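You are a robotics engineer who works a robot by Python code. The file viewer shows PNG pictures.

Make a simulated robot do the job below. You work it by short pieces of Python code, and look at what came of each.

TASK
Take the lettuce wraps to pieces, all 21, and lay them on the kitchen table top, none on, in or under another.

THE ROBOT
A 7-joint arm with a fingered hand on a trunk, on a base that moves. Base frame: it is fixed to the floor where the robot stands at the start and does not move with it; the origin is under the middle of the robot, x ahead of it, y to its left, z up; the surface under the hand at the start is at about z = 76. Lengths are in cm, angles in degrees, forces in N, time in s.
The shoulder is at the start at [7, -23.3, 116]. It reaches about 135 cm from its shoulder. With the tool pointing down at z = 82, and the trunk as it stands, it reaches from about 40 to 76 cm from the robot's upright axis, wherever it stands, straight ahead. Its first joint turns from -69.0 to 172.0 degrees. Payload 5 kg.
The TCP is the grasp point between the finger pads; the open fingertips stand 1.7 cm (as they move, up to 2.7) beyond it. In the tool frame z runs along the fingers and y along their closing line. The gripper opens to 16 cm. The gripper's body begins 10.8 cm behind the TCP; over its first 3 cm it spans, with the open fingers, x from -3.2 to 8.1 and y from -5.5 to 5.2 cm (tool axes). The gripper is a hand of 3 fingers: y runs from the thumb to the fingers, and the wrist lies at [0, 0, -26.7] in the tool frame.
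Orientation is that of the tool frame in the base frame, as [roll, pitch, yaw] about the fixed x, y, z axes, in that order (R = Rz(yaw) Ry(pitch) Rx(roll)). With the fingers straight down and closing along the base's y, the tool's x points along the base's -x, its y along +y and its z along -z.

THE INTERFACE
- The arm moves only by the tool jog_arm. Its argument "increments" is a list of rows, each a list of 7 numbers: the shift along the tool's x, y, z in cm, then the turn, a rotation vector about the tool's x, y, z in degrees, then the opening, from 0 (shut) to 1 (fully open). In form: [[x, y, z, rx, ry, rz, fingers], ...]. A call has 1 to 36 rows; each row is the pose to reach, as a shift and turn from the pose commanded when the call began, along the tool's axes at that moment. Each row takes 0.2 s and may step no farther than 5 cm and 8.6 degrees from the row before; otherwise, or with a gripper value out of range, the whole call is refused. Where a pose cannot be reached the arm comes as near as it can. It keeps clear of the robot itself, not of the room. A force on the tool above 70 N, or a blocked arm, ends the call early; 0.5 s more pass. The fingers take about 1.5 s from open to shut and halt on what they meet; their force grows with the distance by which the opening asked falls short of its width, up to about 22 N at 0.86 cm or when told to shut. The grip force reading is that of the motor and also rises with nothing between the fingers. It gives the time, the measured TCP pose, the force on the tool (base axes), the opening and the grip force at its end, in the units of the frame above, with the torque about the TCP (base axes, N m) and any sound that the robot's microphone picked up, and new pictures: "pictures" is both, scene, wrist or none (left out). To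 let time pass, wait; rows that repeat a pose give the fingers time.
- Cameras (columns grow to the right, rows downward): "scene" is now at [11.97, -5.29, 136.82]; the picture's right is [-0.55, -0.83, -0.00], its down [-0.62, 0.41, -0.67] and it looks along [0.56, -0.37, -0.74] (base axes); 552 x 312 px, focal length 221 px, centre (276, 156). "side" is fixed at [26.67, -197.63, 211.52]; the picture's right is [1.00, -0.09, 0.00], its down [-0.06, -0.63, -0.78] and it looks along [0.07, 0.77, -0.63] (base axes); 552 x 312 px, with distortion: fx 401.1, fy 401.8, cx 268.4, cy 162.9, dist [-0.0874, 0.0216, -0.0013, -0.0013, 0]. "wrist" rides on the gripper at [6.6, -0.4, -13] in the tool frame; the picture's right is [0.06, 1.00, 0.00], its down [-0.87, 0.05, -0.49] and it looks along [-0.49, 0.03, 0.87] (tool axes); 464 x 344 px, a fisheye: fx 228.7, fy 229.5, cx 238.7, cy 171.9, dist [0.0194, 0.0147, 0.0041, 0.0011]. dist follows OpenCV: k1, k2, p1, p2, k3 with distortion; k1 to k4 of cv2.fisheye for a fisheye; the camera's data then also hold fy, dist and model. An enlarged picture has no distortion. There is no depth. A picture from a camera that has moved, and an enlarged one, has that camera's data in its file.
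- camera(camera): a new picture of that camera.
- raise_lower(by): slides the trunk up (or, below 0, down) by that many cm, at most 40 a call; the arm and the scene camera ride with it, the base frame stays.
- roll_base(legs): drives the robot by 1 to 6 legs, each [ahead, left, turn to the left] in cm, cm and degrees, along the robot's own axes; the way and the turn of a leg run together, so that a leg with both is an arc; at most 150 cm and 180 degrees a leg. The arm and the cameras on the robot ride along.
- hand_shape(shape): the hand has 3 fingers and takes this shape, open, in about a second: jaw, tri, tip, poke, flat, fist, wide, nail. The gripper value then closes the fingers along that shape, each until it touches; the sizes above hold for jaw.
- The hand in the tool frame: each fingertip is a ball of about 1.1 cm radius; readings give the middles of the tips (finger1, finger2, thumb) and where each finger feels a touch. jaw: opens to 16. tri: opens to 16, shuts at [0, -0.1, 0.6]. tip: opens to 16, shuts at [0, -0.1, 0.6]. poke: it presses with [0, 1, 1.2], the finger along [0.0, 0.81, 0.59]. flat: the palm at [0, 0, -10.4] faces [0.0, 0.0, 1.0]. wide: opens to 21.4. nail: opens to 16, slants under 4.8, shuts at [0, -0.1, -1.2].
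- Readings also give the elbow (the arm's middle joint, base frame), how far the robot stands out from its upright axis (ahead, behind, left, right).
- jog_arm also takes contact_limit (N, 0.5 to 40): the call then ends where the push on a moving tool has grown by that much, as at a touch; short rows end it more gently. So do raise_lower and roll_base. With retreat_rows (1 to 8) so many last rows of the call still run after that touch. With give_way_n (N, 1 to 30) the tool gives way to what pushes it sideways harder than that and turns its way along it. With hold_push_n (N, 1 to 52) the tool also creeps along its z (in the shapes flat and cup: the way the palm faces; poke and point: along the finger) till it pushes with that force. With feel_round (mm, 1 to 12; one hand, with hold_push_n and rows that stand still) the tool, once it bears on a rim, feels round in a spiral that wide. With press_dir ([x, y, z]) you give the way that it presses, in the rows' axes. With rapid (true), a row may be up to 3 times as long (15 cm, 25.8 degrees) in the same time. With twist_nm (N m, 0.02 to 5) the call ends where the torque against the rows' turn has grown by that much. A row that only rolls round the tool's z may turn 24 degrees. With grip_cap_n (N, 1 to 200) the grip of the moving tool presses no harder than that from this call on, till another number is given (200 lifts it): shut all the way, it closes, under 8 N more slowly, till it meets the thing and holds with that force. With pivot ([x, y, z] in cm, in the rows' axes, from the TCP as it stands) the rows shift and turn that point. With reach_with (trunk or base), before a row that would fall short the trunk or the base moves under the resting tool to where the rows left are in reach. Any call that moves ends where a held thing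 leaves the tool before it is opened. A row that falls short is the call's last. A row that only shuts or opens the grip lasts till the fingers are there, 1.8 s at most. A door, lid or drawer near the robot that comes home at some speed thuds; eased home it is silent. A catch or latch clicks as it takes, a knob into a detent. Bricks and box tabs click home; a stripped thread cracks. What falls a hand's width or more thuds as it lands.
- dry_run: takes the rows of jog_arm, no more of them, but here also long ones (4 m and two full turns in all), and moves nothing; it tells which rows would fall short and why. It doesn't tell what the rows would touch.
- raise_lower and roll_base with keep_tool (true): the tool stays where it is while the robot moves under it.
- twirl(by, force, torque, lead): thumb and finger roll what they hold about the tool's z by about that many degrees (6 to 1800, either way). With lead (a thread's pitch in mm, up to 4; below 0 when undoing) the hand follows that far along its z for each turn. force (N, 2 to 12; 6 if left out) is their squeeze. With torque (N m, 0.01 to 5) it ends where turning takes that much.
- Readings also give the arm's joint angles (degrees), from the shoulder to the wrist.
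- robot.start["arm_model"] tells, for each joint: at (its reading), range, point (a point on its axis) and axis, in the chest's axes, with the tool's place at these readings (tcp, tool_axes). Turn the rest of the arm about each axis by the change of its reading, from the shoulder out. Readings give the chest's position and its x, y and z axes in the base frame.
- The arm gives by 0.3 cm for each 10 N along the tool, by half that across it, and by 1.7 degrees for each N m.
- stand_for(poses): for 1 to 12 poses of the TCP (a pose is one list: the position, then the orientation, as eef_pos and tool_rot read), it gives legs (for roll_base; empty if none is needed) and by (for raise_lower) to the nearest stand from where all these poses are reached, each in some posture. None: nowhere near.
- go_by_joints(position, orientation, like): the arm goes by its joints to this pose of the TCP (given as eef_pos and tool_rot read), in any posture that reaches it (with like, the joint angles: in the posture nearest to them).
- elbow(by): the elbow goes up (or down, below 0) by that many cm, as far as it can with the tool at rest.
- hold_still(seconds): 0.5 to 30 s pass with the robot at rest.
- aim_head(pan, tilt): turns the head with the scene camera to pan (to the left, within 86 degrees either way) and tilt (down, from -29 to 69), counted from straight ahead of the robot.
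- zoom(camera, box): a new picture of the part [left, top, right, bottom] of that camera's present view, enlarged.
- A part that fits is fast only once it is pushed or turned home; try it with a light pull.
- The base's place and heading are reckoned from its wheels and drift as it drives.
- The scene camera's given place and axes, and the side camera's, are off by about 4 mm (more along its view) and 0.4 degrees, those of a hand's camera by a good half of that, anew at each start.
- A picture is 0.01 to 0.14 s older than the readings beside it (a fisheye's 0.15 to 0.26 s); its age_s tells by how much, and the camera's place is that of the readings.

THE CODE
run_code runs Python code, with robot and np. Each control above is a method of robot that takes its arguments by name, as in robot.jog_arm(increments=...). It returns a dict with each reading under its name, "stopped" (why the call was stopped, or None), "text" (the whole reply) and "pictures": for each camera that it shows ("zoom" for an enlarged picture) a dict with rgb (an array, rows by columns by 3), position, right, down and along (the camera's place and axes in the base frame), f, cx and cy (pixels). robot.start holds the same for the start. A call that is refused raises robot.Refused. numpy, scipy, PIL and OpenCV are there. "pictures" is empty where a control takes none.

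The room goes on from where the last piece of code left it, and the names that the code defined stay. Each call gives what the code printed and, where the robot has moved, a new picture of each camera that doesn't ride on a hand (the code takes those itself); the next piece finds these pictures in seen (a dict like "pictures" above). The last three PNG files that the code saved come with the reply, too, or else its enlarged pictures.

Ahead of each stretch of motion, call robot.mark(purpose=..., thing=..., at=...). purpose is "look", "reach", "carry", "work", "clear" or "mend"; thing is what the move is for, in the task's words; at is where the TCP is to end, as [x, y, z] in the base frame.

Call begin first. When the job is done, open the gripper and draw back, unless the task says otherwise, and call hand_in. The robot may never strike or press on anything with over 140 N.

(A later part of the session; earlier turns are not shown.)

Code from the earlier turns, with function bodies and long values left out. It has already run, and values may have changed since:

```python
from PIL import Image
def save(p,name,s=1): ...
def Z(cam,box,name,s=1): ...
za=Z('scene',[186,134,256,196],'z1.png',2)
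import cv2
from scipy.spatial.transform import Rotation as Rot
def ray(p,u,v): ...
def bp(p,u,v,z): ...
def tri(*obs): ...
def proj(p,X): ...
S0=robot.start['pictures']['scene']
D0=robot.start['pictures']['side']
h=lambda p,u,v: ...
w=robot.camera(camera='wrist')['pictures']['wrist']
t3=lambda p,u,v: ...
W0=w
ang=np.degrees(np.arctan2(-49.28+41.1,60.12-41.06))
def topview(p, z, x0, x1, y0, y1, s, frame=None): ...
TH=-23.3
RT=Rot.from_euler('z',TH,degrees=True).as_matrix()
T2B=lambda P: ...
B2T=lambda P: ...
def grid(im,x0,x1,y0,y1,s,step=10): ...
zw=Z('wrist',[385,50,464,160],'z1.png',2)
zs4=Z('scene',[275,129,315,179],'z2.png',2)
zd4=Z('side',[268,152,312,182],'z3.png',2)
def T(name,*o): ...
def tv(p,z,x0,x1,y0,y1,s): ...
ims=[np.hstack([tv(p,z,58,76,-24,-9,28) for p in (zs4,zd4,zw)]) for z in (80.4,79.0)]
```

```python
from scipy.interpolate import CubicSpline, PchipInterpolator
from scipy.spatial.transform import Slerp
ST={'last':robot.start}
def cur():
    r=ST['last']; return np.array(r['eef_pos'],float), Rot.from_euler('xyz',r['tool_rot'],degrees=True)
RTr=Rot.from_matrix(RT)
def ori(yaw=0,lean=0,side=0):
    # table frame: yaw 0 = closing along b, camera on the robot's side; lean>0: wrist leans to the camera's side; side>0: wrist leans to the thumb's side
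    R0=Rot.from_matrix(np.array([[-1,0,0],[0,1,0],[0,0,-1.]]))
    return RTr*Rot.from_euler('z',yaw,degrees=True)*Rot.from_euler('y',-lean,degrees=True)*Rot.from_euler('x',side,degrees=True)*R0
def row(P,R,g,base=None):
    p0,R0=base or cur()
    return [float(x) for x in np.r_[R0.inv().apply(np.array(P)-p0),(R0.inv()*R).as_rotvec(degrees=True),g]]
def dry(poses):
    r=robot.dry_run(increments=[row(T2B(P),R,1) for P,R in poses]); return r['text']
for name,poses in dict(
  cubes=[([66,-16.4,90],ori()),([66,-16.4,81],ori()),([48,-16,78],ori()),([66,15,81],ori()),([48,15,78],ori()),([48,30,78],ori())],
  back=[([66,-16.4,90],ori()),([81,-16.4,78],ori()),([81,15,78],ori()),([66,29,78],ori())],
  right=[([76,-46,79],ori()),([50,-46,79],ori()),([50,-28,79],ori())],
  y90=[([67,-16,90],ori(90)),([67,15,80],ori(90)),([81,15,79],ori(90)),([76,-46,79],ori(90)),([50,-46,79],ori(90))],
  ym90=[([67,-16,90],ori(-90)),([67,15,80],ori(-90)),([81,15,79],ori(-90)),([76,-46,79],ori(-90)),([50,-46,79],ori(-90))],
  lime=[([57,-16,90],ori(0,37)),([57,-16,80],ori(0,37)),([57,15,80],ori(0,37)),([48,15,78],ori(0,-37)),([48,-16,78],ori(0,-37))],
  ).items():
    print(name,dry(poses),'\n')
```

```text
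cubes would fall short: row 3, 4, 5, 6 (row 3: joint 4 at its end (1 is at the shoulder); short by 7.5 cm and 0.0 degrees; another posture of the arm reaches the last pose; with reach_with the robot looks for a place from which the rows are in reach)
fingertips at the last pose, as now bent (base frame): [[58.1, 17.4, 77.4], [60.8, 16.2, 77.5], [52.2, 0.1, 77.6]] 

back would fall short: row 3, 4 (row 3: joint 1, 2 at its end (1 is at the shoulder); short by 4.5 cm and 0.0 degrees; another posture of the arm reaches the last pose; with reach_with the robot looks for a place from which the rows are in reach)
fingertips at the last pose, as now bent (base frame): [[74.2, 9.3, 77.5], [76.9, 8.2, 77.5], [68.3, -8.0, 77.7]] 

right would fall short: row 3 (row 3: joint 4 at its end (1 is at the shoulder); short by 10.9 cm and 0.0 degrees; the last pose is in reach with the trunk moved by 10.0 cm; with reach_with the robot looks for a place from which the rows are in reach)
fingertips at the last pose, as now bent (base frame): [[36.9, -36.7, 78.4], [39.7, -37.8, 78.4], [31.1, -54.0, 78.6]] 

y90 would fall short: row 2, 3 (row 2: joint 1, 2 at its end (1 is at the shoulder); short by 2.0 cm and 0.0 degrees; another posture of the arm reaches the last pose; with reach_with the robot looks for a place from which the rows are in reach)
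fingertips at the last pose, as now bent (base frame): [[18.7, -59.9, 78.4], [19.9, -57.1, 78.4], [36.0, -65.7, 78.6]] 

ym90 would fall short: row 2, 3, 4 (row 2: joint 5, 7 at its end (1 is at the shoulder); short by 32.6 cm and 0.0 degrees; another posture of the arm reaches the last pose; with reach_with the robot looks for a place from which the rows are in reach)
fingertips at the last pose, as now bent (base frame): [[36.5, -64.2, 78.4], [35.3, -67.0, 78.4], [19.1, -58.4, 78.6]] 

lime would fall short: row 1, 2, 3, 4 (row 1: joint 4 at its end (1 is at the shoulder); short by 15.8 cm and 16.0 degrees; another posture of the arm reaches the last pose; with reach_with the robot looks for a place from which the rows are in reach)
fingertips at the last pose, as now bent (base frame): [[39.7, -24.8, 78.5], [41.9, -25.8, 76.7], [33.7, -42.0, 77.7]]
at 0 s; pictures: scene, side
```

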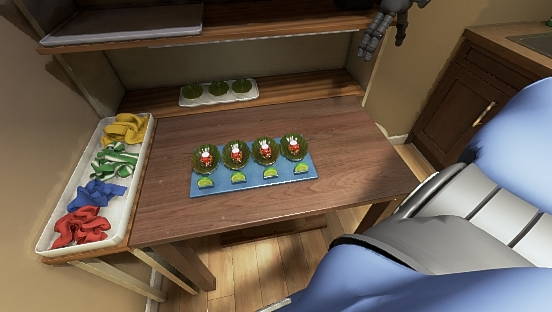

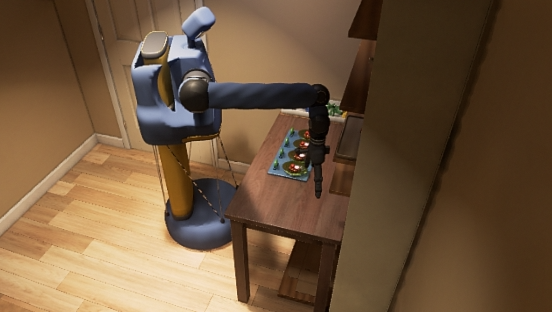

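```python
from scipy.optimize import least_squares
AM=robot.start['arm_model']
q0=np.array(AM['at']);QR=np.array(AM['range']);PT=np.array(AM['point']);AX=np.array(AM['axis']);AX/=np.linalg.norm(AX,axis=1)[:,None]
TA=np.array(AM['tool_axes']).T
def rodr(a,t):
    K=np.array([[0,-a[2],a[1]],[a[2],0,-a[0]],[-a[1],a[0],0]]);return np.eye(3)+np.sin(t)*K+(1-np.cos(t))*K@K
def fk(q,chest):
    R=np.eye(3);t=np.zeros(3);pts=[];axs=[]
    for i in range(7):
        pts.append(R@PT[i]+t);axs.append(R@AX[i])
        Ri=rodr(AX[i],np.radians(q[i]-q0[i]));t=R@(PT[i]-Ri@PT[i])+t;R=R@Ri
    C,CR=chest
    return CR@(R@np.array(AM['tcp'])+t)+C, CR@R@TA, np.array(pts)@CR.T+C, np.array(axs)@CR.T
CH0=(np.array(robot.start['chest position']),np.array(robot.start['chest axes']).T)
print(fk(q0,CH0)[:3])
mid=QR.mean(1);half=(QR[:,1]-QR[:,0])/2
def ik(P,R,chest,qs,it=60):
    q=np.array(qs,float);Rm=R.as_matrix()
    for k in range(it):
        p,Rc,pts,axs=fk(q,chest)
        e=np.r_[(P-p)/30,Rot.from_matrix(Rm@Rc.T).as_rotvec()]
        J=np.vstack([np.cross(axs,p-pts).T/30,axs.T])
        x=(q-mid)/half
        Wi=np.diag(1/(1+20*np.abs(x)**12))
        Jp=Wi@J.T@np.linalg.inv(J@Wi@J.T+1e-3*np.eye(6))
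        dq=Jp@e
        if k<it-12: dq+=(np.eye(7)-Jp@J)@(-0.15*x**5)
        dq=np.degrees(dq);m=np.abs(dq).max()
        if m>15:dq*=15/m
        q=np.clip(q+dq,QR[:,0],QR[:,1])
    p,Rc,pts,axs=fk(q,chest)
    return q,np.linalg.norm(P-p),np.degrees(Rot.from_matrix(Rm@Rc.T).magnitude()),np.min(np.minimum(q-QR[:,0],QR[:,1]-q)),pts
tests=[([66,-16.4,81],0,0),([66,15,81],0,0),([48,-16,78],0,0),([48,15,78],0,0),([81,-16,78],0,0),([81,15,78],0,0),([76,-46,79],0,0),([50,-46,79],0,0),([50,-28,79],0,0),([67,15,80],90,0),([67,-16,80],90,0),([78,-44,80],90,0),([56,-30,80],90,0),([57,-16,80],0,37),([57,15,80],0,37),([48,-16,78],0,-37),([48,15,78],0,-37)]
for dz in (0,10,20,30):
    ch=(CH0[0]+[0,0,dz],CH0[1]);print('dz',dz)
    for P,y,l in tests:
        q,e,er,m,pts=ik(T2B(P),ori(y,l),ch,q0)
        print('  ',P,y,l,np.round(q),'err %.1f %.1f margin %.0f'%(e,er,m),np.round(B2T(pts[3])))
```

```text
(array([ 55.68, -77.58, 105.16]), array([[-1.  ,  0.  ,  0.  ],
       [ 0.  ,  1.  , -0.01],
       [-0.  , -0.01, -1.  ]]), array([[  7.03, -14.54, 115.94],
       [  7.03, -23.33, 115.93],
       [  7.57, -38.14, 123.94],
       [ 12.57, -72.7 , 142.4 ],
       [ 55.1 , -73.03, 140.16],
       [ 55.64, -77.43, 131.84],
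       [ 55.65, -77.45, 126.34]]))
dz 0
   [66, -16.4, 81] 0 0 [-38. 126.  20. 131. -55.   7.  85.] err 0.0 0.0 margin 13 [ 55. -50. 141.]
   [66, 15, 81] 0 0 [-66. 147.  60. 117. -65.  10. 106.] err 1.9 2.0 margin 0 [ 68. -26. 134.]
   [48, -16, 78] 0 0 [-39. 130.  16. 144. -49.  -8. 101.] err 9.2 7.9 margin 0 [ 56. -48. 142.]
   [48, 15, 78] 0 0 [-66. 147.  63. 136. -64.   0. 130.] err 7.2 9.4 margin 0 [ 68. -26. 134.]
   [81, -16, 78] 0 0 [-48. 132.  22. 111. -50.  14.  75.] err 0.0 0.0 margin 15 [ 60. -44. 139.]
   [81, 15, 78] 0 0 [-66. 147.  53.  98. -61.  15.  90.] err 5.1 4.6 margin 0 [ 69. -26. 134.]
   [76, -46, 79] 0 0 [-12. 116. -17. 110. -53.  15.  46.] err 0.0 0.0 margin 31 [ 44. -62. 138.]
   [50, -46, 79] 0 0 [ 33. 121. -61. 139. -56.   1.  49.] err 0.0 0.0 margin 5 [ 24. -69. 139.]
   [50, -28, 79] 0 0 [-12. 122. -16. 144. -48.  -5.  79.] err 5.4 4.6 margin 0 [ 43. -59. 144.]
   [67, 15, 80] 90 0 [-66. 147.  58. 116. -64.   9.  15.] err 2.2 2.4 margin 0 [ 68. -26. 134.]
   [67, -16, 80] 90 0 [-40. 127.  21. 130. -54.   7.  -6.] err 0.0 0.0 margin 14 [ 56. -49. 141.]
   [78, -44, 80] 90 0 [-17. 117. -12. 108. -54.  16. -42.] err 0.0 0.0 margin 30 [ 45. -61. 139.]
   [56, -30, 80] 90 0 [ -7. 117. -14. 141. -56.   1. -17.] err 0.0 0.0 margin 3 [ 42. -62. 140.]
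   [57, -16, 80] 0 37 [-56. 144.  22. 144. -76. -56. 141.] err 15.9 16.4 margin 0 [ 65. -32. 139.]
   [57, 15, 80] 0 37 [-66. 147.  58. 142. -84. -28. 162.] err 14.1 30.5 margin 0 [ 68. -26. 134.]
   [48, -16, 78] 0 -37 [-47. 130.  17. 131. -48.  35.  86.] err 0.0 0.0 margin 13 [ 60. -46. 138.]
   [48, 15, 78] 0 -37 [-66. 147.  50. 118. -43.  38. 112.] err 4.1 4.8 margin 0 [ 69. -27. 134.]
dz 10
   [66, -16.4, 81] 0 0 [-49. 130.  16. 128. -44.  -1.  84.] err 0.0 0.0 margin 16 [ 60. -45. 148.]
   [66, 15, 81] 0 0 [-66. 147.  50. 115. -55.   4. 106.] err 7.3 7.1 margin 0 [ 69. -27. 144.]
   [48, -16, 78] 0 0 [-56. 135.  13. 144. -39. -22.  97.] err 3.0 2.4 margin 0 [ 64. -41. 146.]
   [48, 15, 78] 0 0 [-66. 147.  53. 133. -55.  -9. 128.] err 13.3 15.1 margin 0 [ 69. -26. 144.]
   [81, -16, 78] 0 0 [-56. 136.  18. 108. -39.  10.  76.] err 0.0 0.0 margin 10 [ 64. -39. 146.]
   [81, 15, 78] 0 0 [-66. 147.  44.  97. -51.  12.  92.] err 11.4 9.6 margin 0 [ 69. -27. 143.]
   [76, -46, 79] 0 0 [-24. 109. -10. 106. -52.   7.  45.] err 0.0 0.0 margin 32 [ 46. -64. 140.]
   [50, -46, 79] 0 0 [ 35. 112. -72. 135. -52.  -9.  46.] err 0.0 0.0 margin 9 [ 28. -71. 141.]
   [50, -28, 79] 0 0 [ 28.  89. -48. 144. -78. -17.  76.] err 0.0 0.0 margin 0 [ 41. -69. 124.]
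   [67, 15, 80] 90 0 [-66. 147.  49. 114. -54.   4.  15.] err 7.9 7.6 margin 0 [ 69. -27. 143.]
   [67, -16, 80] 90 0 [-50. 132.  16. 127. -42.  -1.  -6.] err 0.0 0.0 margin 15 [ 61. -44. 147.]
   [78, -44, 80] 90 0 [-29. 111.  -5. 105. -51.   9. -43.] err 0.0 0.0 margin 33 [ 49. -62. 142.]
   [56, -30, 80] 90 0 [-23. 108.  -7. 137. -56. -10. -20.] err 0.0 0.0 margin 7 [ 46. -64. 140.]
   [57, -16, 80] 0 37 [ 102.   35. -147.  144.  -84.  -66.  153.] err 9.4 11.6 margin 0 [ 71. -28. 133.]
   [57, 15, 80] 0 37 [-66. 147.  49. 140. -84. -40. 170.] err 22.7 37.1 margin 0 [ 69. -27. 143.]
   [48, -16, 78] 0 -37 [-59. 136.  13. 126. -36.  29.  85.] err 0.0 0.0 margin 7 [ 65. -39. 144.]
   [48, 15, 78] 0 -37 [-66. 147.  42. 115. -34.  33. 110.] err 11.1 11.3 margin 0 [ 69. -27. 143.]
dz 20
   [66, -16.4, 81] 0 0 [-60. 137.  12. 123. -32.  -7.  84.] err 0.0 0.0 margin 6 [ 65. -39. 153.]
   [66, 15, 81] 0 0 [-66. 147.  42. 113. -46.  -1. 106.] err 15.0 13.2 margin 0 [ 69. -27. 153.]
   [48, -16, 78] 0 0 [-66. 147.   5. 139. -19. -29.  93.] err 2.6 2.2 margin 0 [ 69. -29. 152.]
   [48, 15, 78] 0 0 [-66. 147.  45. 129. -47. -17. 124.] err 21.5 21.2 margin 0 [ 69. -27. 153.]
   [81, -16, 78] 0 0 [-66. 141.  14. 103. -28.   7.  79.] err 0.0 0.0 margin 0 [ 68. -34. 151.]
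   [81, 15, 78] 0 0 [-66. 147.  38.  95. -41.   9.  94.] err 19.7 15.3 margin 0 [ 69. -27. 153.]
   [76, -46, 79] 0 0 [ 36.  86. -58.  99. -68.  -7.  34.] err 0.0 0.0 margin 16 [ 43. -68. 131.]
   [50, -46, 79] 0 0 [ 30. 104. -78. 129. -44. -16.  42.] err 0.0 0.0 margin 15 [ 33. -71. 145.]
   [50, -28, 79] 0 0 [ 34.  85. -68. 136. -68. -27.  68.] err 0.0 0.0 margin 8 [ 43. -68. 130.]
   [67, 15, 80] 90 0 [-66. 147.  41. 111. -45.  -1.  15.] err 15.8 13.8 margin 0 [ 69. -27. 153.]
   [67, -16, 80] 90 0 [-61. 138.  12. 121. -30.  -6.  -6.] err 0.0 0.0 margin 5 [ 66. -38. 153.]
   [78, -44, 80] 90 0 [-48. 114.   0. 101. -38.   7. -41.] err 0.0 0.0 margin 18 [ 54. -58. 149.]
   [56, -30, 80] 90 0 [ 35.  86. -64. 131. -69. -21. -27.] err 0.0 0.0 margin 13 [ 43. -68. 131.]
   [57, -16, 80] 0 37 [ -5.  70. -42. 141. -17. -80.  19.] err 0.0 0.0 margin 3 [ 37. -66. 114.]
   [57, 15, 80] 0 37 [-66. 147.  42. 137. -84. -50. 172.] err 32.6 40.2 margin 0 [ 69. -27. 153.]
   [48, -16, 78] 0 -37 [-66. 147.   5. 120. -18.  26.  87.] err 3.6 3.3 margin 0 [ 69. -29. 152.]
   [48, 15, 78] 0 -37 [-66. 147.  36. 112. -28.  29. 108.] err 19.7 18.1 margin 0 [ 69. -27. 153.]
dz 30
   [66, -16.4, 81] 0 0 [-66. 147.   5. 117. -15. -10.  86.] err 6.3 4.6 margin 0 [ 69. -29. 162.]
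   [66, 15, 81] 0 0 [-66. 147.  37. 110. -38.  -6. 105.] err 24.4 19.6 margin 0 [ 69. -27. 163.]
   [48, -16, 78] 0 0 [-66. 147.   6. 132. -13. -32.  90.] err 16.7 13.4 margin 0 [ 69. -29. 162.]
   [48, 15, 78] 0 0 [-66. 147.  39. 126. -40. -24. 121.] err 31.0 27.4 margin 0 [ 69. -27. 163.]
   [81, -16, 78] 0 0 [-66. 147.   8.  98. -15.   5.  83.] err 13.1 8.8 margin 0 [ 69. -29. 162.]
   [81, 15, 78] 0 0 [-66. 147.  33.  93. -33.   6.  95.] err 29.4 21.4 margin 0 [ 69. -27. 163.]
   [76, -46, 79] 0 0 [ 25.  80. -54.  92. -62. -10.  30.] err 0.0 0.0 margin 22 [ 44. -66. 135.]
   [50, -46, 79] 0 0 [ 22.  96. -79. 121. -36. -20.  38.] err 0.0 0.0 margin 23 [ 38. -70. 148.]
   [50, -28, 79] 0 0 [ 19.  79. -62. 127. -60. -33.  59.] err 0.0 0.0 margin 17 [ 43. -66. 134.]
   [67, 15, 80] 90 0 [-66. 147.  36. 108. -37.  -6.  14.] err 25.4 20.2 margin 0 [ 69. -27. 163.]
   [67, -16, 80] 90 0 [-66. 147.   6. 115. -15.  -9.  -4.] err 7.9 5.8 margin 0 [ 69. -29. 162.]
   [78, -44, 80] 90 0 [-66. 123.  -0.  96. -20.   8. -34.] err 0.0 0.0 margin 0 [ 61. -50. 155.]
   [56, -30, 80] 90 0 [ 21.  80. -59. 122. -62. -27. -35.] err 0.0 0.0 margin 22 [ 43. -66. 135.]
   [57, -16, 80] 0 37 [ 15.  65. -84. 131.  55. -72. -33.] err 0.0 0.0 margin 13 [ 42. -61. 120.]
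   [57, 15, 80] 0 37 [-66. 147.  37. 134. -84. -57. 172.] err 43.2 41.9 margin 0 [ 69. -27. 163.]
   [48, -16, 78] 0 -37 [-66. 147.   7. 114. -14.  23.  87.] err 16.6 13.6 margin 0 [ 69. -29. 162.]
   [48, 15, 78] 0 -37 [-66. 147.  32. 108. -22.  26. 106.] err 29.4 24.6 margin 0 [ 69. -27. 163.]
at 0 s; pictures: none, as the robot has not moved
```

```python
seeds=[q0,[35,86,-64,131,-69,-21,60],[60,60,-90,110,-70,-20,90],[80,100,-120,110,-50,0,90],[90,50,-120,110,-60,-30,90]]
def best(P,R,ch):
    out=[]
    for s in seeds:
        q,e,er,m,pts=ik(P,R,ch,s,45)
        out.append((m if e<.2 and er<.5 else -e-er,q,pts))
    return max(out,key=lambda t:t[0])
import time;t0=time.time()
for dz in (10,20,30,38):
    ch=(CH0[0]+[0,0,dz],CH0[1]);print('dz',dz)
    for P,y,l in tests:
        m,q,pts=best(T2B(P),ori(y,l),ch)
        print('  ',P,y,l,np.round(q),'margin %.0f'%m,np.round(B2T(pts[3])))
print(time.time()-t0)
```

```text
dz 10
   [66, -16.4, 81] 0 0 [-49. 130.  16. 128. -44.  -1.  84.] margin 16 [ 60. -45. 148.]
   [66, 15, 81] 0 0 [ 100.   32. -116.  114.  -68.   -0.  103.] margin 16 [ 71. -24. 133.]
   [48, -16, 78] 0 0 [  96.   68. -121.  144.  -73.  -20.   99.] margin -5 [ 58. -56. 126.]
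   [48, 15, 78] 0 0 [  97.   24. -117.  130.  -67.  -10.  126.] margin 14 [ 72. -16. 131.]
   [81, -16, 78] 0 0 [  98.   62. -116.  105.  -71.   -1.   66.] margin 13 [ 62. -51. 128.]
   [81, 15, 78] 0 0 [  96.   32. -115.   93.  -68.    4.   84.] margin 16 [ 72. -24. 130.]
   [76, -46, 79] 0 0 [-23. 108. -10. 106. -53.   7.  44.] margin 31 [ 46. -64. 140.]
   [50, -46, 79] 0 0 [ 48. 111. -81. 135. -58. -10.  45.] margin 9 [ 26. -73. 138.]
   [50, -28, 79] 0 0 [ 76.  89. -97. 144. -78. -17.  76.] margin 0 [ 42. -69. 124.]
   [67, 15, 80] 90 0 [  99.   32. -116.  112.  -68.   -0.   12.] margin 16 [ 71. -24. 132.]
   [67, -16, 80] 90 0 [-50. 132.  16. 127. -42.  -1.  -6.] margin 15 [ 61. -44. 147.]
   [78, -44, 80] 90 0 [-29. 111.  -4. 105. -52.   9. -44.] margin 32 [ 48. -62. 141.]
   [56, -30, 80] 90 0 [-23. 107.  -7. 137. -57. -10. -20.] margin 7 [ 46. -64. 139.]
   [57, -16, 80] 0 37 [ 102.   35. -147.  144.  -84.  -66.  153.] margin -21 [ 71. -28. 133.]
   [57, 15, 80] 0 37 [ 108.   -3. -137.  133.  -77.  -33.  160.] margin 7 [ 63.   8. 140.]
   [48, -16, 78] 0 -37 [  94.   65. -121.  125.  -73.   23.   79.] margin 11 [ 60. -54. 126.]
   [48, 15, 78] 0 -37 [  88.   34. -110.  112.  -64.   27.  101.] margin 20 [ 71. -26. 123.]
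dz 20
   [66, -16.4, 81] 0 0 [  85.   67. -111.  122.  -69.  -15.   75.] margin 15 [ 58. -55. 132.]
   [66, 15, 81] 0 0 [  90.   32. -114.  109.  -67.   -8.   99.] margin 17 [ 72. -24. 134.]
   [48, -16, 78] 0 0 [  74.   67. -111.  139.  -69.  -31.   90.] margin 5 [ 57. -56. 128.]
   [48, 15, 78] 0 0 [  85.   25. -117.  124.  -68.  -19.  120.] margin 16 [ 72. -17. 130.]
   [81, -16, 78] 0 0 [  83.   61. -108.  100.  -67.   -7.   62.] margin 17 [ 62. -50. 131.]
   [81, 15, 78] 0 0 [  86.   31. -112.   88.  -66.   -2.   80.] margin 18 [ 72. -23. 131.]
   [76, -46, 79] 0 0 [ 69.  86. -94. 100. -65.  -5.  35.] margin 19 [ 44. -67. 133.]
   [50, -46, 79] 0 0 [ 52. 104. -95. 128. -50. -17.  41.] margin 16 [ 30. -73. 142.]
   [50, -28, 79] 0 0 [ 29.  85. -63. 136. -69. -27.  68.] margin 8 [ 43. -68. 130.]
   [67, 15, 80] 90 0 [  89.   32. -114.  107.  -67.   -8.    7.] margin 17 [ 72. -24. 133.]
   [67, -16, 80] 90 0 [  84.   67. -110.  120.  -68.  -15.  -16.] margin 16 [ 59. -55. 132.]
   [78, -44, 80] 90 0 [-48. 114.   0. 101. -38.   7. -41.] margin 18 [ 54. -58. 149.]
   [56, -30, 80] 90 0 [ 30.  86. -58. 131. -70. -21. -27.] margin 13 [ 43. -68. 131.]
   [57, -16, 80] 0 37 [ -5.  70. -41. 141. -17. -80.  19.] margin 3 [ 37. -66. 114.]
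   [57, 15, 80] 0 37 [  96.   -3. -141.  125.  -80.  -41.  159.] margin 4 [ 65.   8. 139.]
   [48, -16, 78] 0 -37 [  80.   62. -116.  117.  -70.   16.   74.] margin 14 [ 61. -52. 129.]
   [48, 15, 78] 0 -37 [  79.   32. -110.  105.  -64.   21.   95.] margin 20 [ 71. -24. 125.]
dz 30
   [66, -16.4, 81] 0 0 [  68.   65. -101.  114.  -64.  -21.   68.] margin 20 [ 58. -54. 135.]
   [66, 15, 81] 0 0 [  78.   31. -111.  101.  -66.  -15.   92.] margin 18 [ 71. -23. 135.]
   [48, -16, 78] 0 0 [ 51.  66. -96. 129. -64. -37.  79.] margin 15 [ 54. -56. 129.]
   [48, 15, 78] 0 0 [  74.   26. -114.  115.  -67.  -27.  111.] margin 17 [ 70. -19. 130.]
   [81, -16, 78] 0 0 [  69.   58. -100.   93.  -63.  -12.   56.] margin 21 [ 62. -49. 134.]
   [81, 15, 78] 0 0 [  76.   29. -107.   80.  -65.   -8.   74.] margin 19 [ 70. -22. 133.]
   [76, -46, 79] 0 0 [ 58.  81. -93.  93. -56.  -6.  33.] margin 28 [ 47. -65. 139.]
   [50, -46, 79] 0 0 [ 39.  96. -95. 121. -38. -20.  38.] margin 23 [ 37. -71. 147.]
   [50, -28, 79] 0 0 [ 17.  79. -60. 127. -60. -33.  59.] margin 17 [ 43. -66. 133.]
   [67, 15, 80] 90 0 [  77.   31. -110.  100.  -65.  -15.    0.] margin 19 [ 70. -24. 134.]
   [67, -16, 80] 90 0 [  67.   64. -101.  112.  -63.  -21.  -23.] margin 21 [ 58. -54. 135.]
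   [78, -44, 80] 90 0 [ 63.  80. -96.  92. -57.  -6. -55.] margin 27 [ 48. -64. 139.]
   [56, -30, 80] 90 0 [ 17.  80. -55. 122. -62. -27. -35.] margin 22 [ 43. -67. 134.]
   [57, -16, 80] 0 37 [  30.   65. -103.  131.   56.  -73.  -27.] margin 13 [ 47. -59. 123.]
   [57, 15, 80] 0 37 [  84.    1. -140.  116.  -81.  -49.  153.] margin 3 [ 66.   5. 137.]
   [48, -16, 78] 0 -37 [  68.   58. -111.  108.  -67.   12.   69.] margin 17 [ 61. -49. 132.]
   [48, 15, 78] 0 -37 [  71.   30. -109.   96.  -64.   17.   88.] margin 20 [ 69. -23. 128.]
dz 38
   [66, -16.4, 81] 0 0 [ 57.  62. -96. 107. -59. -24.  62.] margin 25 [ 57. -53. 138.]
   [66, 15, 81] 0 0 [  69.   30. -106.   94.  -64.  -20.   85.] margin 20 [ 69. -24. 135.]
   [48, -16, 78] 0 0 [ 34.  63. -82. 120. -60. -41.  67.] margin 24 [ 50. -57. 130.]
   [48, 15, 78] 0 0 [  63.   27. -110.  107.  -66.  -32.  101.] margin 18 [ 66. -21. 130.]
   [81, -16, 78] 0 0 [ 61.  55. -96.  85. -59. -14.  51.] margin 25 [ 61. -47. 136.]
   [81, 15, 78] 0 0 [  68.   27. -102.   72.  -63.  -12.   67.] margin 21 [ 68. -20. 134.]
   [76, -46, 79] 0 0 [ 50.  76. -92.  87. -49.  -6.  31.] margin 35 [ 49. -63. 143.]
   [50, -46, 79] 0 0 [ 13.  89. -74. 113. -31. -21.  35.] margin 31 [ 40. -69. 150.]
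   [50, -28, 79] 0 0 [ 10.  74. -58. 119. -54. -36.  51.] margin 25 [ 42. -65. 136.]
   [67, 15, 80] 90 0 [  69.   30. -106.   92.  -64.  -19.   -7.] margin 20 [ 68. -23. 135.]
   [67, -16, 80] 90 0 [ 58.  61. -97. 105. -58. -23. -28.] margin 26 [ 58. -52. 137.]
   [78, -44, 80] 90 0 [ 55.  75. -95.  86. -51.  -6. -57.] margin 33 [ 50. -62. 143.]
   [56, -30, 80] 90 0 [ 26.  76. -71. 115. -53. -29. -40.] margin 29 [ 45. -65. 139.]
   [57, -16, 80] 0 37 [ 23.  62. -97. 122.  47. -68. -19.] margin 22 [ 45. -58. 127.]
   [57, 15, 80] 0 37 [  74.    6. -136.  106.  -80.  -57.  143.] margin 4 [ 66.  -1. 136.]
   [48, -16, 78] 0 -37 [  59.   55. -108.   99.  -65.   10.   64.] margin 19 [ 60. -47. 135.]
   [48, 15, 78] 0 -37 [  64.   27. -108.   87.  -64.   15.   82.] margin 20 [ 67. -21. 130.]
14.560032844543457
at 0 s; pictures: none, as the robot has not moved
```

```python
ch=(CH0[0]+[0,0,32],CH0[1])
qg,e,er,m,pts=ik(T2B([65.6,-16.4,90]),ori(),ch,[65,65,-100,114,-64,-21,68]);print(qg,e,m)
for s in np.linspace(0,1,11):
    p,R,pts,_=fk(q0+(qg-q0)*s,ch);print(round(s,1),B2T(p),B2T(R[:,2]),'elbow',B2T(pts[3]),'wrist',B2T(pts[4]))
# shelf front edges seen by scene + side
for z in (105,108,111): print(z,B2T(bp(*t3(S0,110,145),z)),B2T(bp(*t3(S0,1100,72),z)),B2T(bp(*t3(D0,989,568),z)),B2T(bp(*h(W0,87,468),z)))
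```

```text
[  79.56   66.99 -107.9   119.98  -67.63  -16.95   73.56] 3.256115871121665e-14 16.36618182754202
0.0 [ 81.82 -49.23 137.16] [ 0. -0. -1.] elbow [ 40.31 -61.8  174.4 ] wrist [ 79.49 -45.28 172.16]
0.1 [ 78.91 -53.35 130.14] [-0.01  0.01 -1.  ] elbow [ 38.03 -65.48 169.75] wrist [ 77.62 -50.39 165.52]
0.2 [ 76.22 -54.63 122.43] [-0.04  0.03 -1.  ] elbow [ 36.8  -68.13 164.51] wrist [ 76.11 -53.05 158.12]
0.3 [ 73.94 -53.23 114.71] [-0.06  0.06 -1.  ] elbow [ 36.69 -69.67 159.06] wrist [ 75.04 -53.2  150.58]
0.4 [ 72.11 -49.57 107.59] [-0.09  0.08 -0.99] elbow [ 37.71 -70.12 153.77] wrist [ 74.35 -51.02 143.49]
0.5 [ 70.64 -44.23 101.53] [-0.1   0.09 -0.99] elbow [ 39.76 -69.52 149.01] wrist [ 73.88 -46.88 137.35]
0.6 [ 69.39 -37.93  96.77] [-0.11  0.1  -0.99] elbow [ 42.68 -67.96 145.11] wrist [ 73.41 -41.31 132.49]
0.7 [ 68.24 -31.37  93.39] [-0.11  0.09 -0.99] elbow [ 46.26 -65.58 142.32] wrist [ 72.7  -34.95 129.02]
0.8 [ 67.16 -25.25  91.26] [-0.09  0.07 -0.99] elbow [ 50.24 -62.52 140.85] wrist [ 71.6  -28.44 126.87]
0.9 [ 66.23 -20.12  90.19] [-0.06  0.04 -1.  ] elbow [ 54.31 -58.97 140.81] wrist [ 70.09 -22.36 125.85]
1.0 [ 65.6 -16.4  90. ] [ 0.  0. -1.] elbow [ 58.2  -55.11 142.22] wrist [ 68.24 -17.17 125.69]
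105 [106.17  67.76 105.  ] [107.14 -55.31 105.  ] [ 90.09 -54.38 105.  ] [ 98.73 -64.64 105.  ]
108 [ 97.4   61.36 108.  ] [ 98.27 -50.11 108.  ] [ 90.44 -57.66 108.  ] [ 93.42 -61.81 108.  ]
111 [ 88.62  54.96 111.  ] [ 89.4  -44.91 111.  ] [ 90.8  -60.95 111.  ] [ 88.11 -58.98 111.  ]
at 0 s; pictures: none, as the robot has not moved
```

```python
def upd(r,show=True):
    if 'eef_pos' in r: ST['last']=r
    if show:
        ft=np.array(r.get('fingertips',[]))
        print('t',r.get('t'),'T',B2T(r['eef_pos']),'rot',r['tool_rot'],'F',r.get('force'),'w',r.get('grip_width'),'gf',r.get('grip_force'),'stop',r.get('stopped'))
        ex={k:v for k,v in r.items() if k not in robot.start}
        print('   q',r.get('joint angles'),'tips',ft.tolist(),ex)
    return r
robot.mark(purpose='reach',thing='red cube of the right lettuce wrap',at=[float(x) for x in T2B([65.6,-16.4,81])])
r=upd(robot.raise_lower(by=32,keep_tool=True));print(r['text'])
r=upd(robot.hand_shape(shape='tip'));print(r['text'])
save(robot.camera(camera='wrist')['pictures']['wrist'],'z1.png',2)
for name,poses in dict(
  cubes=[([66,-16.4,90],ori()),([66,-16.4,81],ori()),([48,-16,78],ori()),([66,15,81],ori()),([48,15,78],ori()),([48,30,78],ori())],
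  y90=[([67,-16,90],ori(90)),([67,15,80],ori(90)),([81,15,79],ori(90)),([76,-46,79],ori(90)),([50,-46,79],ori(90))],
  lime=[([57,-16,90],ori(0,37)),([57,-16,80],ori(0,37)),([57,15,80],ori(0,37)),([48,15,78],ori(0,-37)),([48,-16,78],ori(0,-37))],
  ).items():
    print(name,dry(poses),'\n')
```

```text
t 5.4 T [ 82.36 -49.69 104.36] rot [179.9, -0.1, -180.0] F [-0.1, -0.2, 0.6] w 15.96 gf 0.1 stop None
   q [-26.4, 104.3, 2.2, 97.1, -63.8, 9.4, 13.0] tips [[1.46, 8.97, 0.59], [-1.48, 8.96, 0.57], [-0.02, -9.22, 0.58]] {}
t: 5.4
eef_pos: [55.99, -78.21, 104.36]
tool_rot: [179.9, -0.1, -180.0]
force: [-0.1, -0.2, 0.6]
moment: [-0.03, -0.01, -0.04]
grip_width: 15.96
grip_force: 0.1
shape: jaw
fingertips: [[1.46, 8.97, 0.59], [-1.48, 8.96, 0.57], [-0.02, -9.22, 0.58]]
joint angles: [-26.4, 104.3, 2.2, 97.1, -63.8, 9.4, 13.0]
elbow: [16.71, -77.74, 158.92]
trunk travel left (down, up): [-87.0, 7.0]
robot x, y, heading: [-0.25, 0.0, -0.1]
stands out: [61.3, 28.0, 28.0, 88.9]
chest position: [0.39, -0.97, 148.02]
chest axes: [[1.0, 0.0, -0.0026], [0.0, 1.0, 0.0066], [0.0026, -0.0066, 1.0]]
head pan, tilt: [-33.6, 47.7]
t 6.3 T [ 82.35 -49.7  104.39] rot [179.9, -0.1, -180.0] F [0.4, -0.3, -0.5] w 15.96 gf 0.2 stop None
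   q [-26.4, 104.3, 2.2, 97.1, -63.8, 9.4, 13.0] tips [[1.46, 8.97, 0.59], [-1.48, 8.96, 0.57], [-0.02, -9.22, 0.58]] {}
t: 6.3
eef_pos: [55.98, -78.22, 104.39]
tool_rot: [179.9, -0.1, -180.0]
force: [0.4, -0.3, -0.5]
moment: [0.02, 0.0, -0.04]
grip_width: 15.96
grip_force: 0.2
shape: tip
fingertips: [[1.46, 8.97, 0.59], [-1.48, 8.96, 0.57], [-0.02, -9.22, 0.58]]
joint angles: [-26.4, 104.3, 2.2, 97.1, -63.8, 9.4, 13.0]
elbow: [16.71, -77.74, 158.92]
trunk travel left (down, up): [-87.0, 7.0]
robot x, y, heading: [-0.25, 0.0, -0.1]
stands out: [61.3, 28.0, 28.0, 88.9]
chest position: [0.38, -0.98, 148.02]
chest axes: [[1.0, 0.0, -0.0026], [0.0, 1.0, 0.0067], [0.0026, -0.0067, 1.0]]
head pan, tilt: [-33.6, 47.7]
cubes would fall short: row 2, 3, 4, 5, 6 (row 2: joint 1, 2 at its end (1 is at the shoulder); short by 5.6 cm and 0.0 degrees; another posture of the arm reaches the last pose; with reach_with the robot looks for a place from which the rows are in reach)
fingertips at the last pose, as now bent (base frame): [[58.0, 17.5, 77.5], [60.8, 16.3, 77.5], [52.2, 0.2, 77.7]] 

y90 would fall short: row 2, 3, 4 (row 2: joint 1, 2 at its end (1 is at the shoulder); short by 27.6 cm and 0.0 degrees; another posture of the arm reaches the last pose; with reach_with the robot looks for a place from which the rows are in reach)
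fingertips at the last pose, as now bent (base frame): [[18.7, -59.8, 78.6], [19.9, -57.0, 78.6], [36.0, -65.6, 78.8]] 

lime would fall short: row 2, 4, 5 (row 2: joint 3 at its end (1 is at the shoulder); short by 4.8 cm and 0.0 degrees; another posture of the arm reaches the last pose; with reach_with the robot looks for a place from which the rows are in reach)
fingertips at the last pose, as now bent (base frame): [[39.8, -24.7, 78.6], [42.0, -25.7, 76.8], [33.7, -42.0, 77.8]]
at 6 s; pictures: scene, side, z1.png
```

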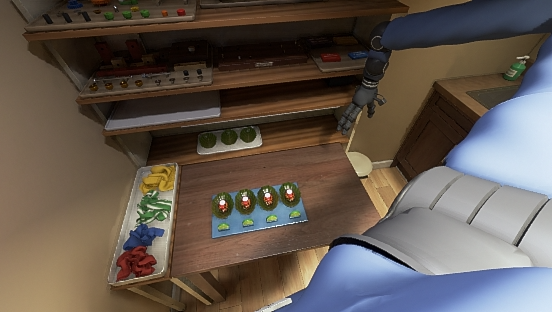

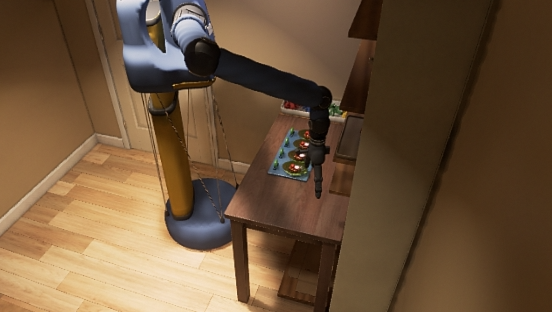

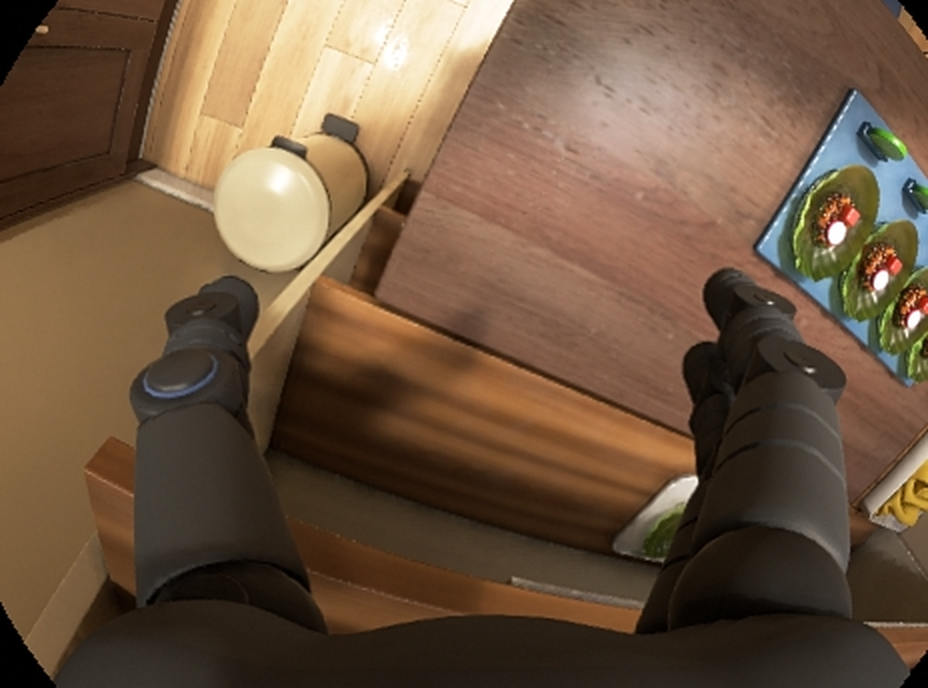

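```python
def chest():
    r=ST['last'];return (np.array(r['chest position']),np.array(r['chest axes']).T)
qn=np.array(ST['last']['joint angles'])
qg,e,er,m,pts=ik(T2B([65.6,-16.4,92]),ori(),chest(),[65,65,-100,114,-64,-21,68]);print(qg,e,m)
for s in np.linspace(0,1,11):
    p,R,pts,_=fk(qn+(qg-qn)*s,chest());print(round(s,1),B2T(p),B2T(R[:,2]),'elbow',B2T(pts[3]),'wrist',B2T(pts[4]))
print(ori().as_euler('xyz',degrees=True))
S1=seen['scene']
zs_all=Z('scene',[205,178,315,242],'z1.png',2)
```

```text
[  83.04   67.16 -109.89  121.45  -68.48  -15.74   75.06] 2.5618982671915014e-14 15.520651569838805
0.0 [ 81.94 -49.4  105.13] [ 0. -0. -1.] elbow [ 46.18 -64.99 158.93] wrist [ 80.92 -48.   141.1 ]
0.1 [ 78.21 -50.7  102.34] [-0.01  0.01 -1.  ] elbow [ 43.4  -67.2  156.44] wrist [ 77.97 -50.09 138.38]
0.2 [ 74.79 -49.74  98.92] [-0.03  0.03 -1.  ] elbow [ 41.59 -68.63 153.18] wrist [ 75.5  -50.4  134.99]
0.3 [ 71.92 -46.79  95.44] [-0.05  0.07 -1.  ] elbow [ 40.88 -69.23 149.54] wrist [ 73.65 -48.92 131.43]
0.4 [ 69.65 -42.29  92.39] [-0.07  0.1  -0.99] elbow [ 41.32 -68.98 145.92] wrist [ 72.38 -45.85 128.21]
0.5 [ 67.92 -36.86  90.13] [-0.09  0.12 -0.99] elbow [ 42.84 -67.94 142.75] wrist [ 71.58 -41.52 125.73]
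0.6 [ 66.64 -31.15  88.82] [-0.1   0.13 -0.99] elbow [ 45.28 -66.2  140.4 ] wrist [ 71.02 -36.37 124.23]
0.7 [ 65.73 -25.77  88.47] [-0.1   0.12 -0.99] elbow [ 48.39 -63.89 139.16] wrist [ 70.51 -30.9  123.81]
0.8 [ 65.2  -21.28  88.96] [-0.09  0.1  -0.99] elbow [ 51.86 -61.19 139.24] wrist [ 69.88 -25.58 124.37]
0.9 [ 65.11 -18.07  90.16] [-0.05  0.06 -1.  ] elbow [ 55.34 -58.27 140.77] wrist [ 69.06 -20.86 125.75]
1.0 [ 65.6 -16.4  92. ] [ 0.  0. -1.] elbow [ 58.48 -55.34 143.74] wrist [ 68.07 -17.05 127.75]
[180.    0.  156.7]
at 6 s; pictures: z1.png
```

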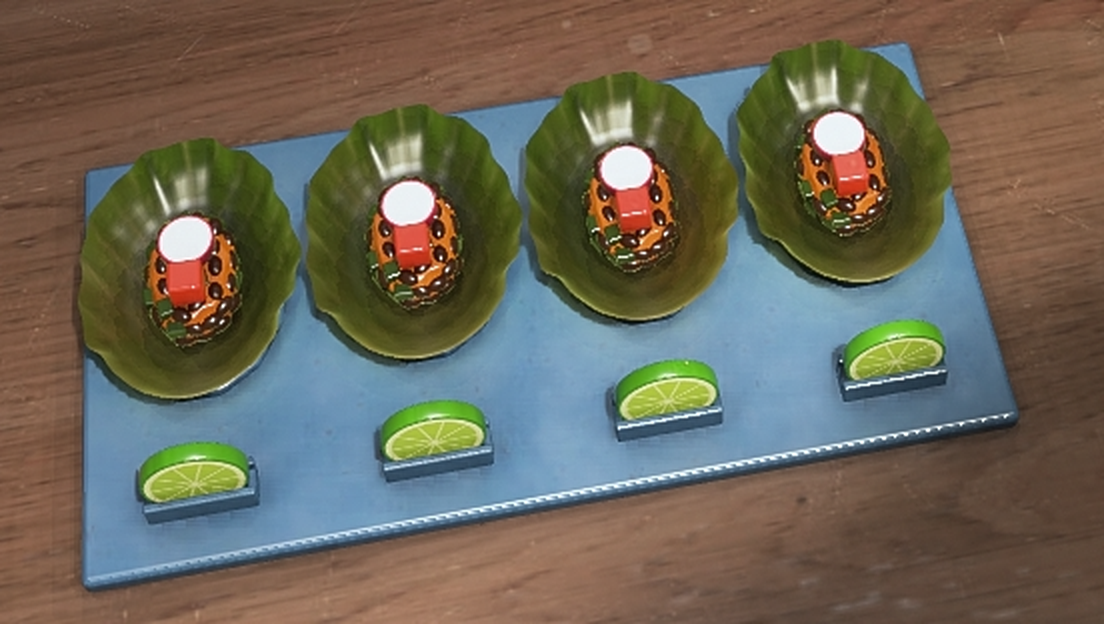

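```python
r=upd(robot.go_by_joints(position=[float(x) for x in T2B([65.6,-16.4,93])],orientation=[180,0,156.7],like=[70,66,-100,121,-66,-16,75]))
W1=robot.camera(camera='wrist')['pictures']['wrist'];save(W1,'z1.png',2)
zw1=Z('wrist',[190,70,310,190],'z2.png',2)
for name,poses in dict(
  cubes=[([66,-16.4,90],ori()),([66,-16.4,81],ori()),([48,-16,78],ori()),([66,15,81],ori()),([48,15,78],ori()),([48,30,78],ori())],
  y90=[([67,-16,90],ori(90)),([67,15,80],ori(90)),([81,15,79],ori(90)),([76,-46,79],ori(90)),([50,-46,79],ori(90))],
  lime=[([57,-16,90],ori(0,37)),([57,-16,80],ori(0,37)),([57,15,80],ori(0,37)),([48,15,78],ori(0,-37)),([48,-16,78],ori(0,-37))],
  ).items():
    print(name,dry(poses),'\n')
```

```text
t 15.9 T [ 65.63 -16.39  93.06] rot [179.8, 0.0, 156.5] F [0.3, 0.1, -0.9] w 15.97 gf 0.0 stop None
   q [82.4, 67.9, -106.9, 123.0, -71.0, -15.5, 76.5] tips [[1.46, 8.97, 0.59], [-1.48, 8.96, 0.57], [-0.02, -9.22, 0.58]] {}
cubes every row is in reach
fingertips at the last pose, as now bent (base frame): [[57.9, 17.4, 77.1], [60.6, 16.2, 77.1], [52.1, 0.1, 77.3]] 

y90 every row is in reach
fingertips at the last pose, as now bent (base frame): [[18.9, -60.0, 78.4], [20.1, -57.3, 78.4], [36.2, -65.8, 78.5]] 

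lime would fall short: row 2, 4, 5 (row 2: joint 3 at its end (1 is at the shoulder); short by 5.5 cm and 0.0 degrees; another posture of the arm reaches the last pose; with reach_with the robot looks for a place from which the rows are in reach)
fingertips at the last pose, as now bent (base frame): [[39.8, -24.9, 78.3], [42.0, -25.8, 76.5], [33.8, -42.1, 77.6]]
at 16 s; pictures: scene, side, z1.png, z2.png
```

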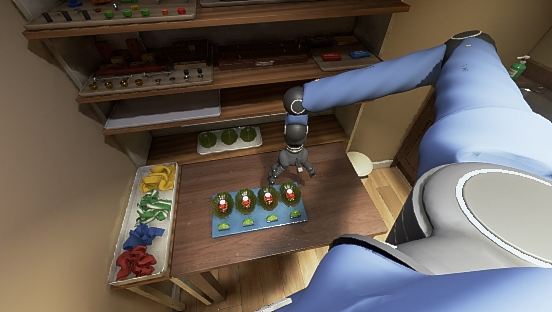

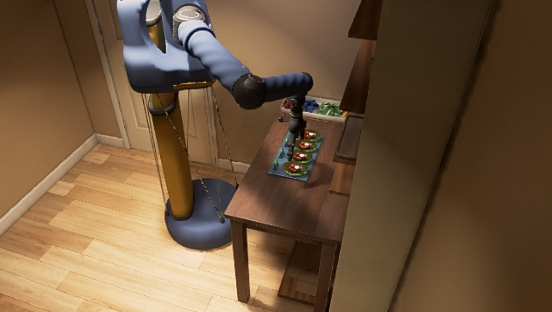

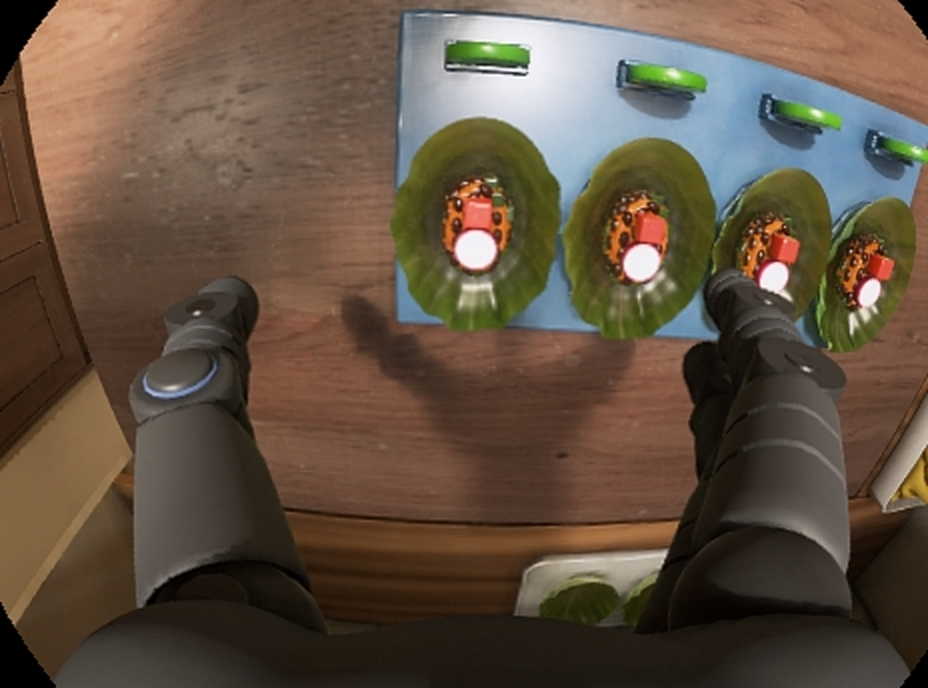

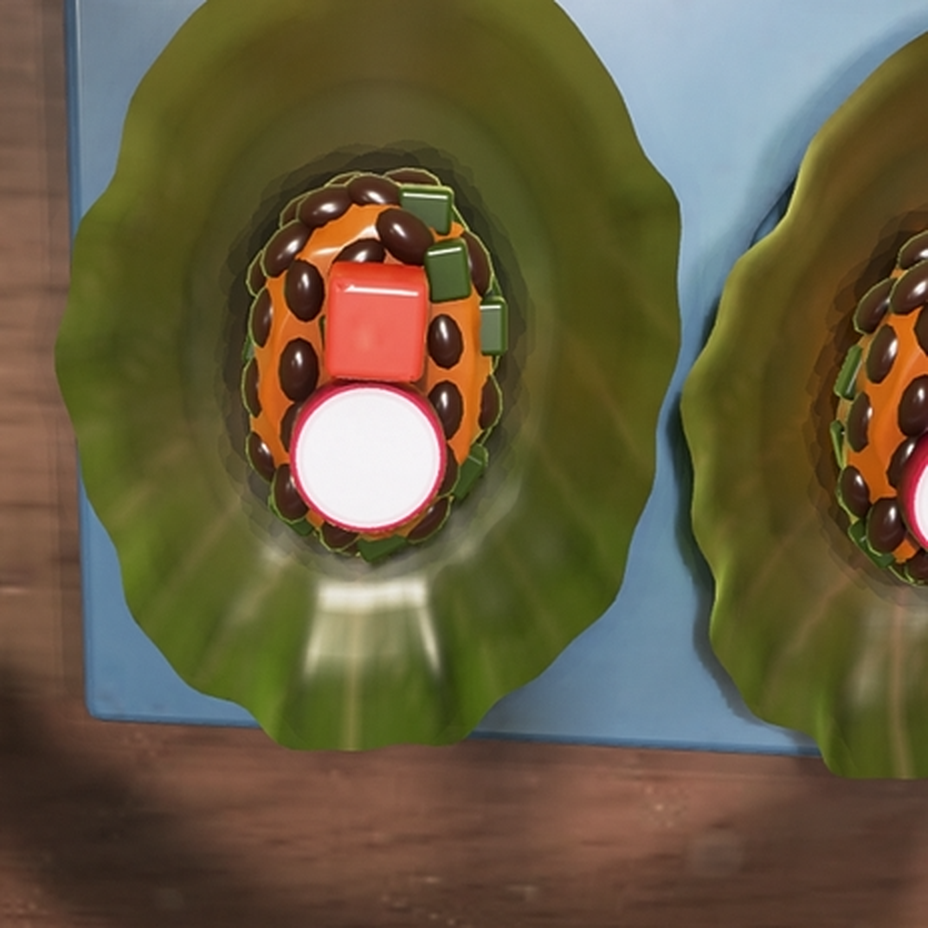

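```python
def blobs(p,kind,minA=30):
    im=np.asarray(p['rgb']).astype(int);R_,G_,B_=im[...,0],im[...,1],im[...,2]
    if kind=='white': m=(im.min(2)>175)&(im.max(2)-im.min(2)<45)
    if kind=='red': m=(R_>150)&(R_-G_>85)&(np.abs(G_-B_)<28)
    m=cv2.morphologyEx(m.astype(np.uint8),cv2.MORPH_OPEN,np.ones((3,3),np.uint8))
    n,lab,st,c=cv2.connectedComponentsWithStats(m)
    return [(c[i],st[i]) for i in range(1,n) if st[i,4]>=minA]
def near(p,kind,X,minA=30):
    u=proj(p,X)[0];b=blobs(p,kind,minA)
    c,s=min(b,key=lambda t:np.linalg.norm(t[0]-u));return (p,c[0],c[1]),np.linalg.norm(c-u),s
BS=[15.0,4.6,-5.9,-16.3]
zw1b=Z('wrist',[280,85,400,185],'z1.png',2)
zw1c=Z('wrist',[370,95,464,180],'z2.png',2)
zw1l=Z('wrist',[190,0,370,80],'z3.png',2)
views={3:[zs4,zd4,zw,zs_all,zw1],2:[zs4,zw,zs_all,zw1b],1:[za,zw,zs_all,zw1b],0:[za,zs_all,zw1c]}
for i,vs in views.items():
    X=T2B([67.8,BS[i],80.4]);obs=[]
    for p in vs:
        o,d,s=near(p,'white',X,100);obs.append(o)
        print(i,np.round(o[1:],1),round(d,1),s[2:],B2T(bp(*o,80.4)))
    T('rad%d'%i,*obs)
    ow=[o for o in obs if o[0] in [] ] if False else [o for o in obs if any(o[0] is q for q in (zw,zw1,zw1b,zw1c))]
    if len(ow)>1: T('   wrist only',*ow)
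print([B2T(bp(*h(zw1,u,v),81.1)) for u,v in [(330,280),(426,285),(422,381),(326,378)]])
print('corner far right',B2T(bp(*h(zw1,88,716),77.2)))
```

```text
3 [265.2  84.5] 6.6 [ 40  27 834] [ 68.32 -16.33  80.4 ]
3 [346.7 158.5] 4.9 [  46   29 1066] [ 68.04 -16.35  80.4 ]
3 [140.  314.5] 11.0 [ 37  34 920] [ 67.23 -16.73  80.4 ]
3 [419.   66.3] 4.6 [ 25  21 411] [ 68.31 -16.34  80.4 ]
3 [183.4 228.4] 17.0 [  71   68 3829] [ 67.23 -16.26  80.4 ]
rad3 [ 67.71 -16.36  80.53] [0.37, 0.35, 0.62, 0.45, 0.51]
   wrist only [ 67.23 -16.31  80.06] [0.12, 0.12]
2 [ 86.9 100.8] 13.9 [  40   51 1234] [68.9  -5.96 80.4 ]
2 [235.4 380.2] 10.4 [ 36  31 765] [67.25 -6.52 80.4 ]
2 [312.5  83.5] 4.3 [ 24  22 417] [68.27 -5.96 80.4 ]
2 [130.1 242.5] 13.6 [  59   56 2493] [67.24 -6.05 80.4 ]
rad2 [67.57 -6.13 80.86] [0.67, 0.69, 0.41, 0.47]
   wrist only [67.24 -5.99 80.07] [0.11, 0.11]
1 [349.5  75.3] 11.9 [ 34  43 924] [68.91  4.42 80.4 ]
1 [320.3 438.6] 10.6 [ 36  28 645] [67.26  3.68 80.4 ]
1 [203.6 101.1] 4.7 [ 25  21 431] [68.24  4.39 80.4 ]
1 [378.9 255. ] 15.1 [  61   51 2263] [67.19  4.19 80.4 ]
rad1 [67.57  4.13 80.8 ] [0.71, 0.67, 0.42, 0.5]
   wrist only [67.22  4.39 80.03] [0.1, 0.1]
0 [197.4 102.9] 5.1 [ 35  24 641] [68.19 14.85 80.4 ]
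0 [ 92.1 119.2] 5.0 [ 25  22 442] [68.2  14.75 80.4 ]
0 [263.9 276.9] 11.5 [  53   43 1597] [67.27 14.42 80.4 ]
rad0 [67.66 14.62 80.68] [0.22, 0.31, 0.52]
[array([ 64.31, -16.98,  81.1 ]), array([ 64.3 , -15.54,  81.1 ]), array([ 65.75, -15.49,  81.1 ]), array([ 65.78, -16.98,  81.1 ])]
corner far right [ 73.85 -21.45  77.2 ]
at 16 s; pictures: z1.png, z2.png, z3.png
```

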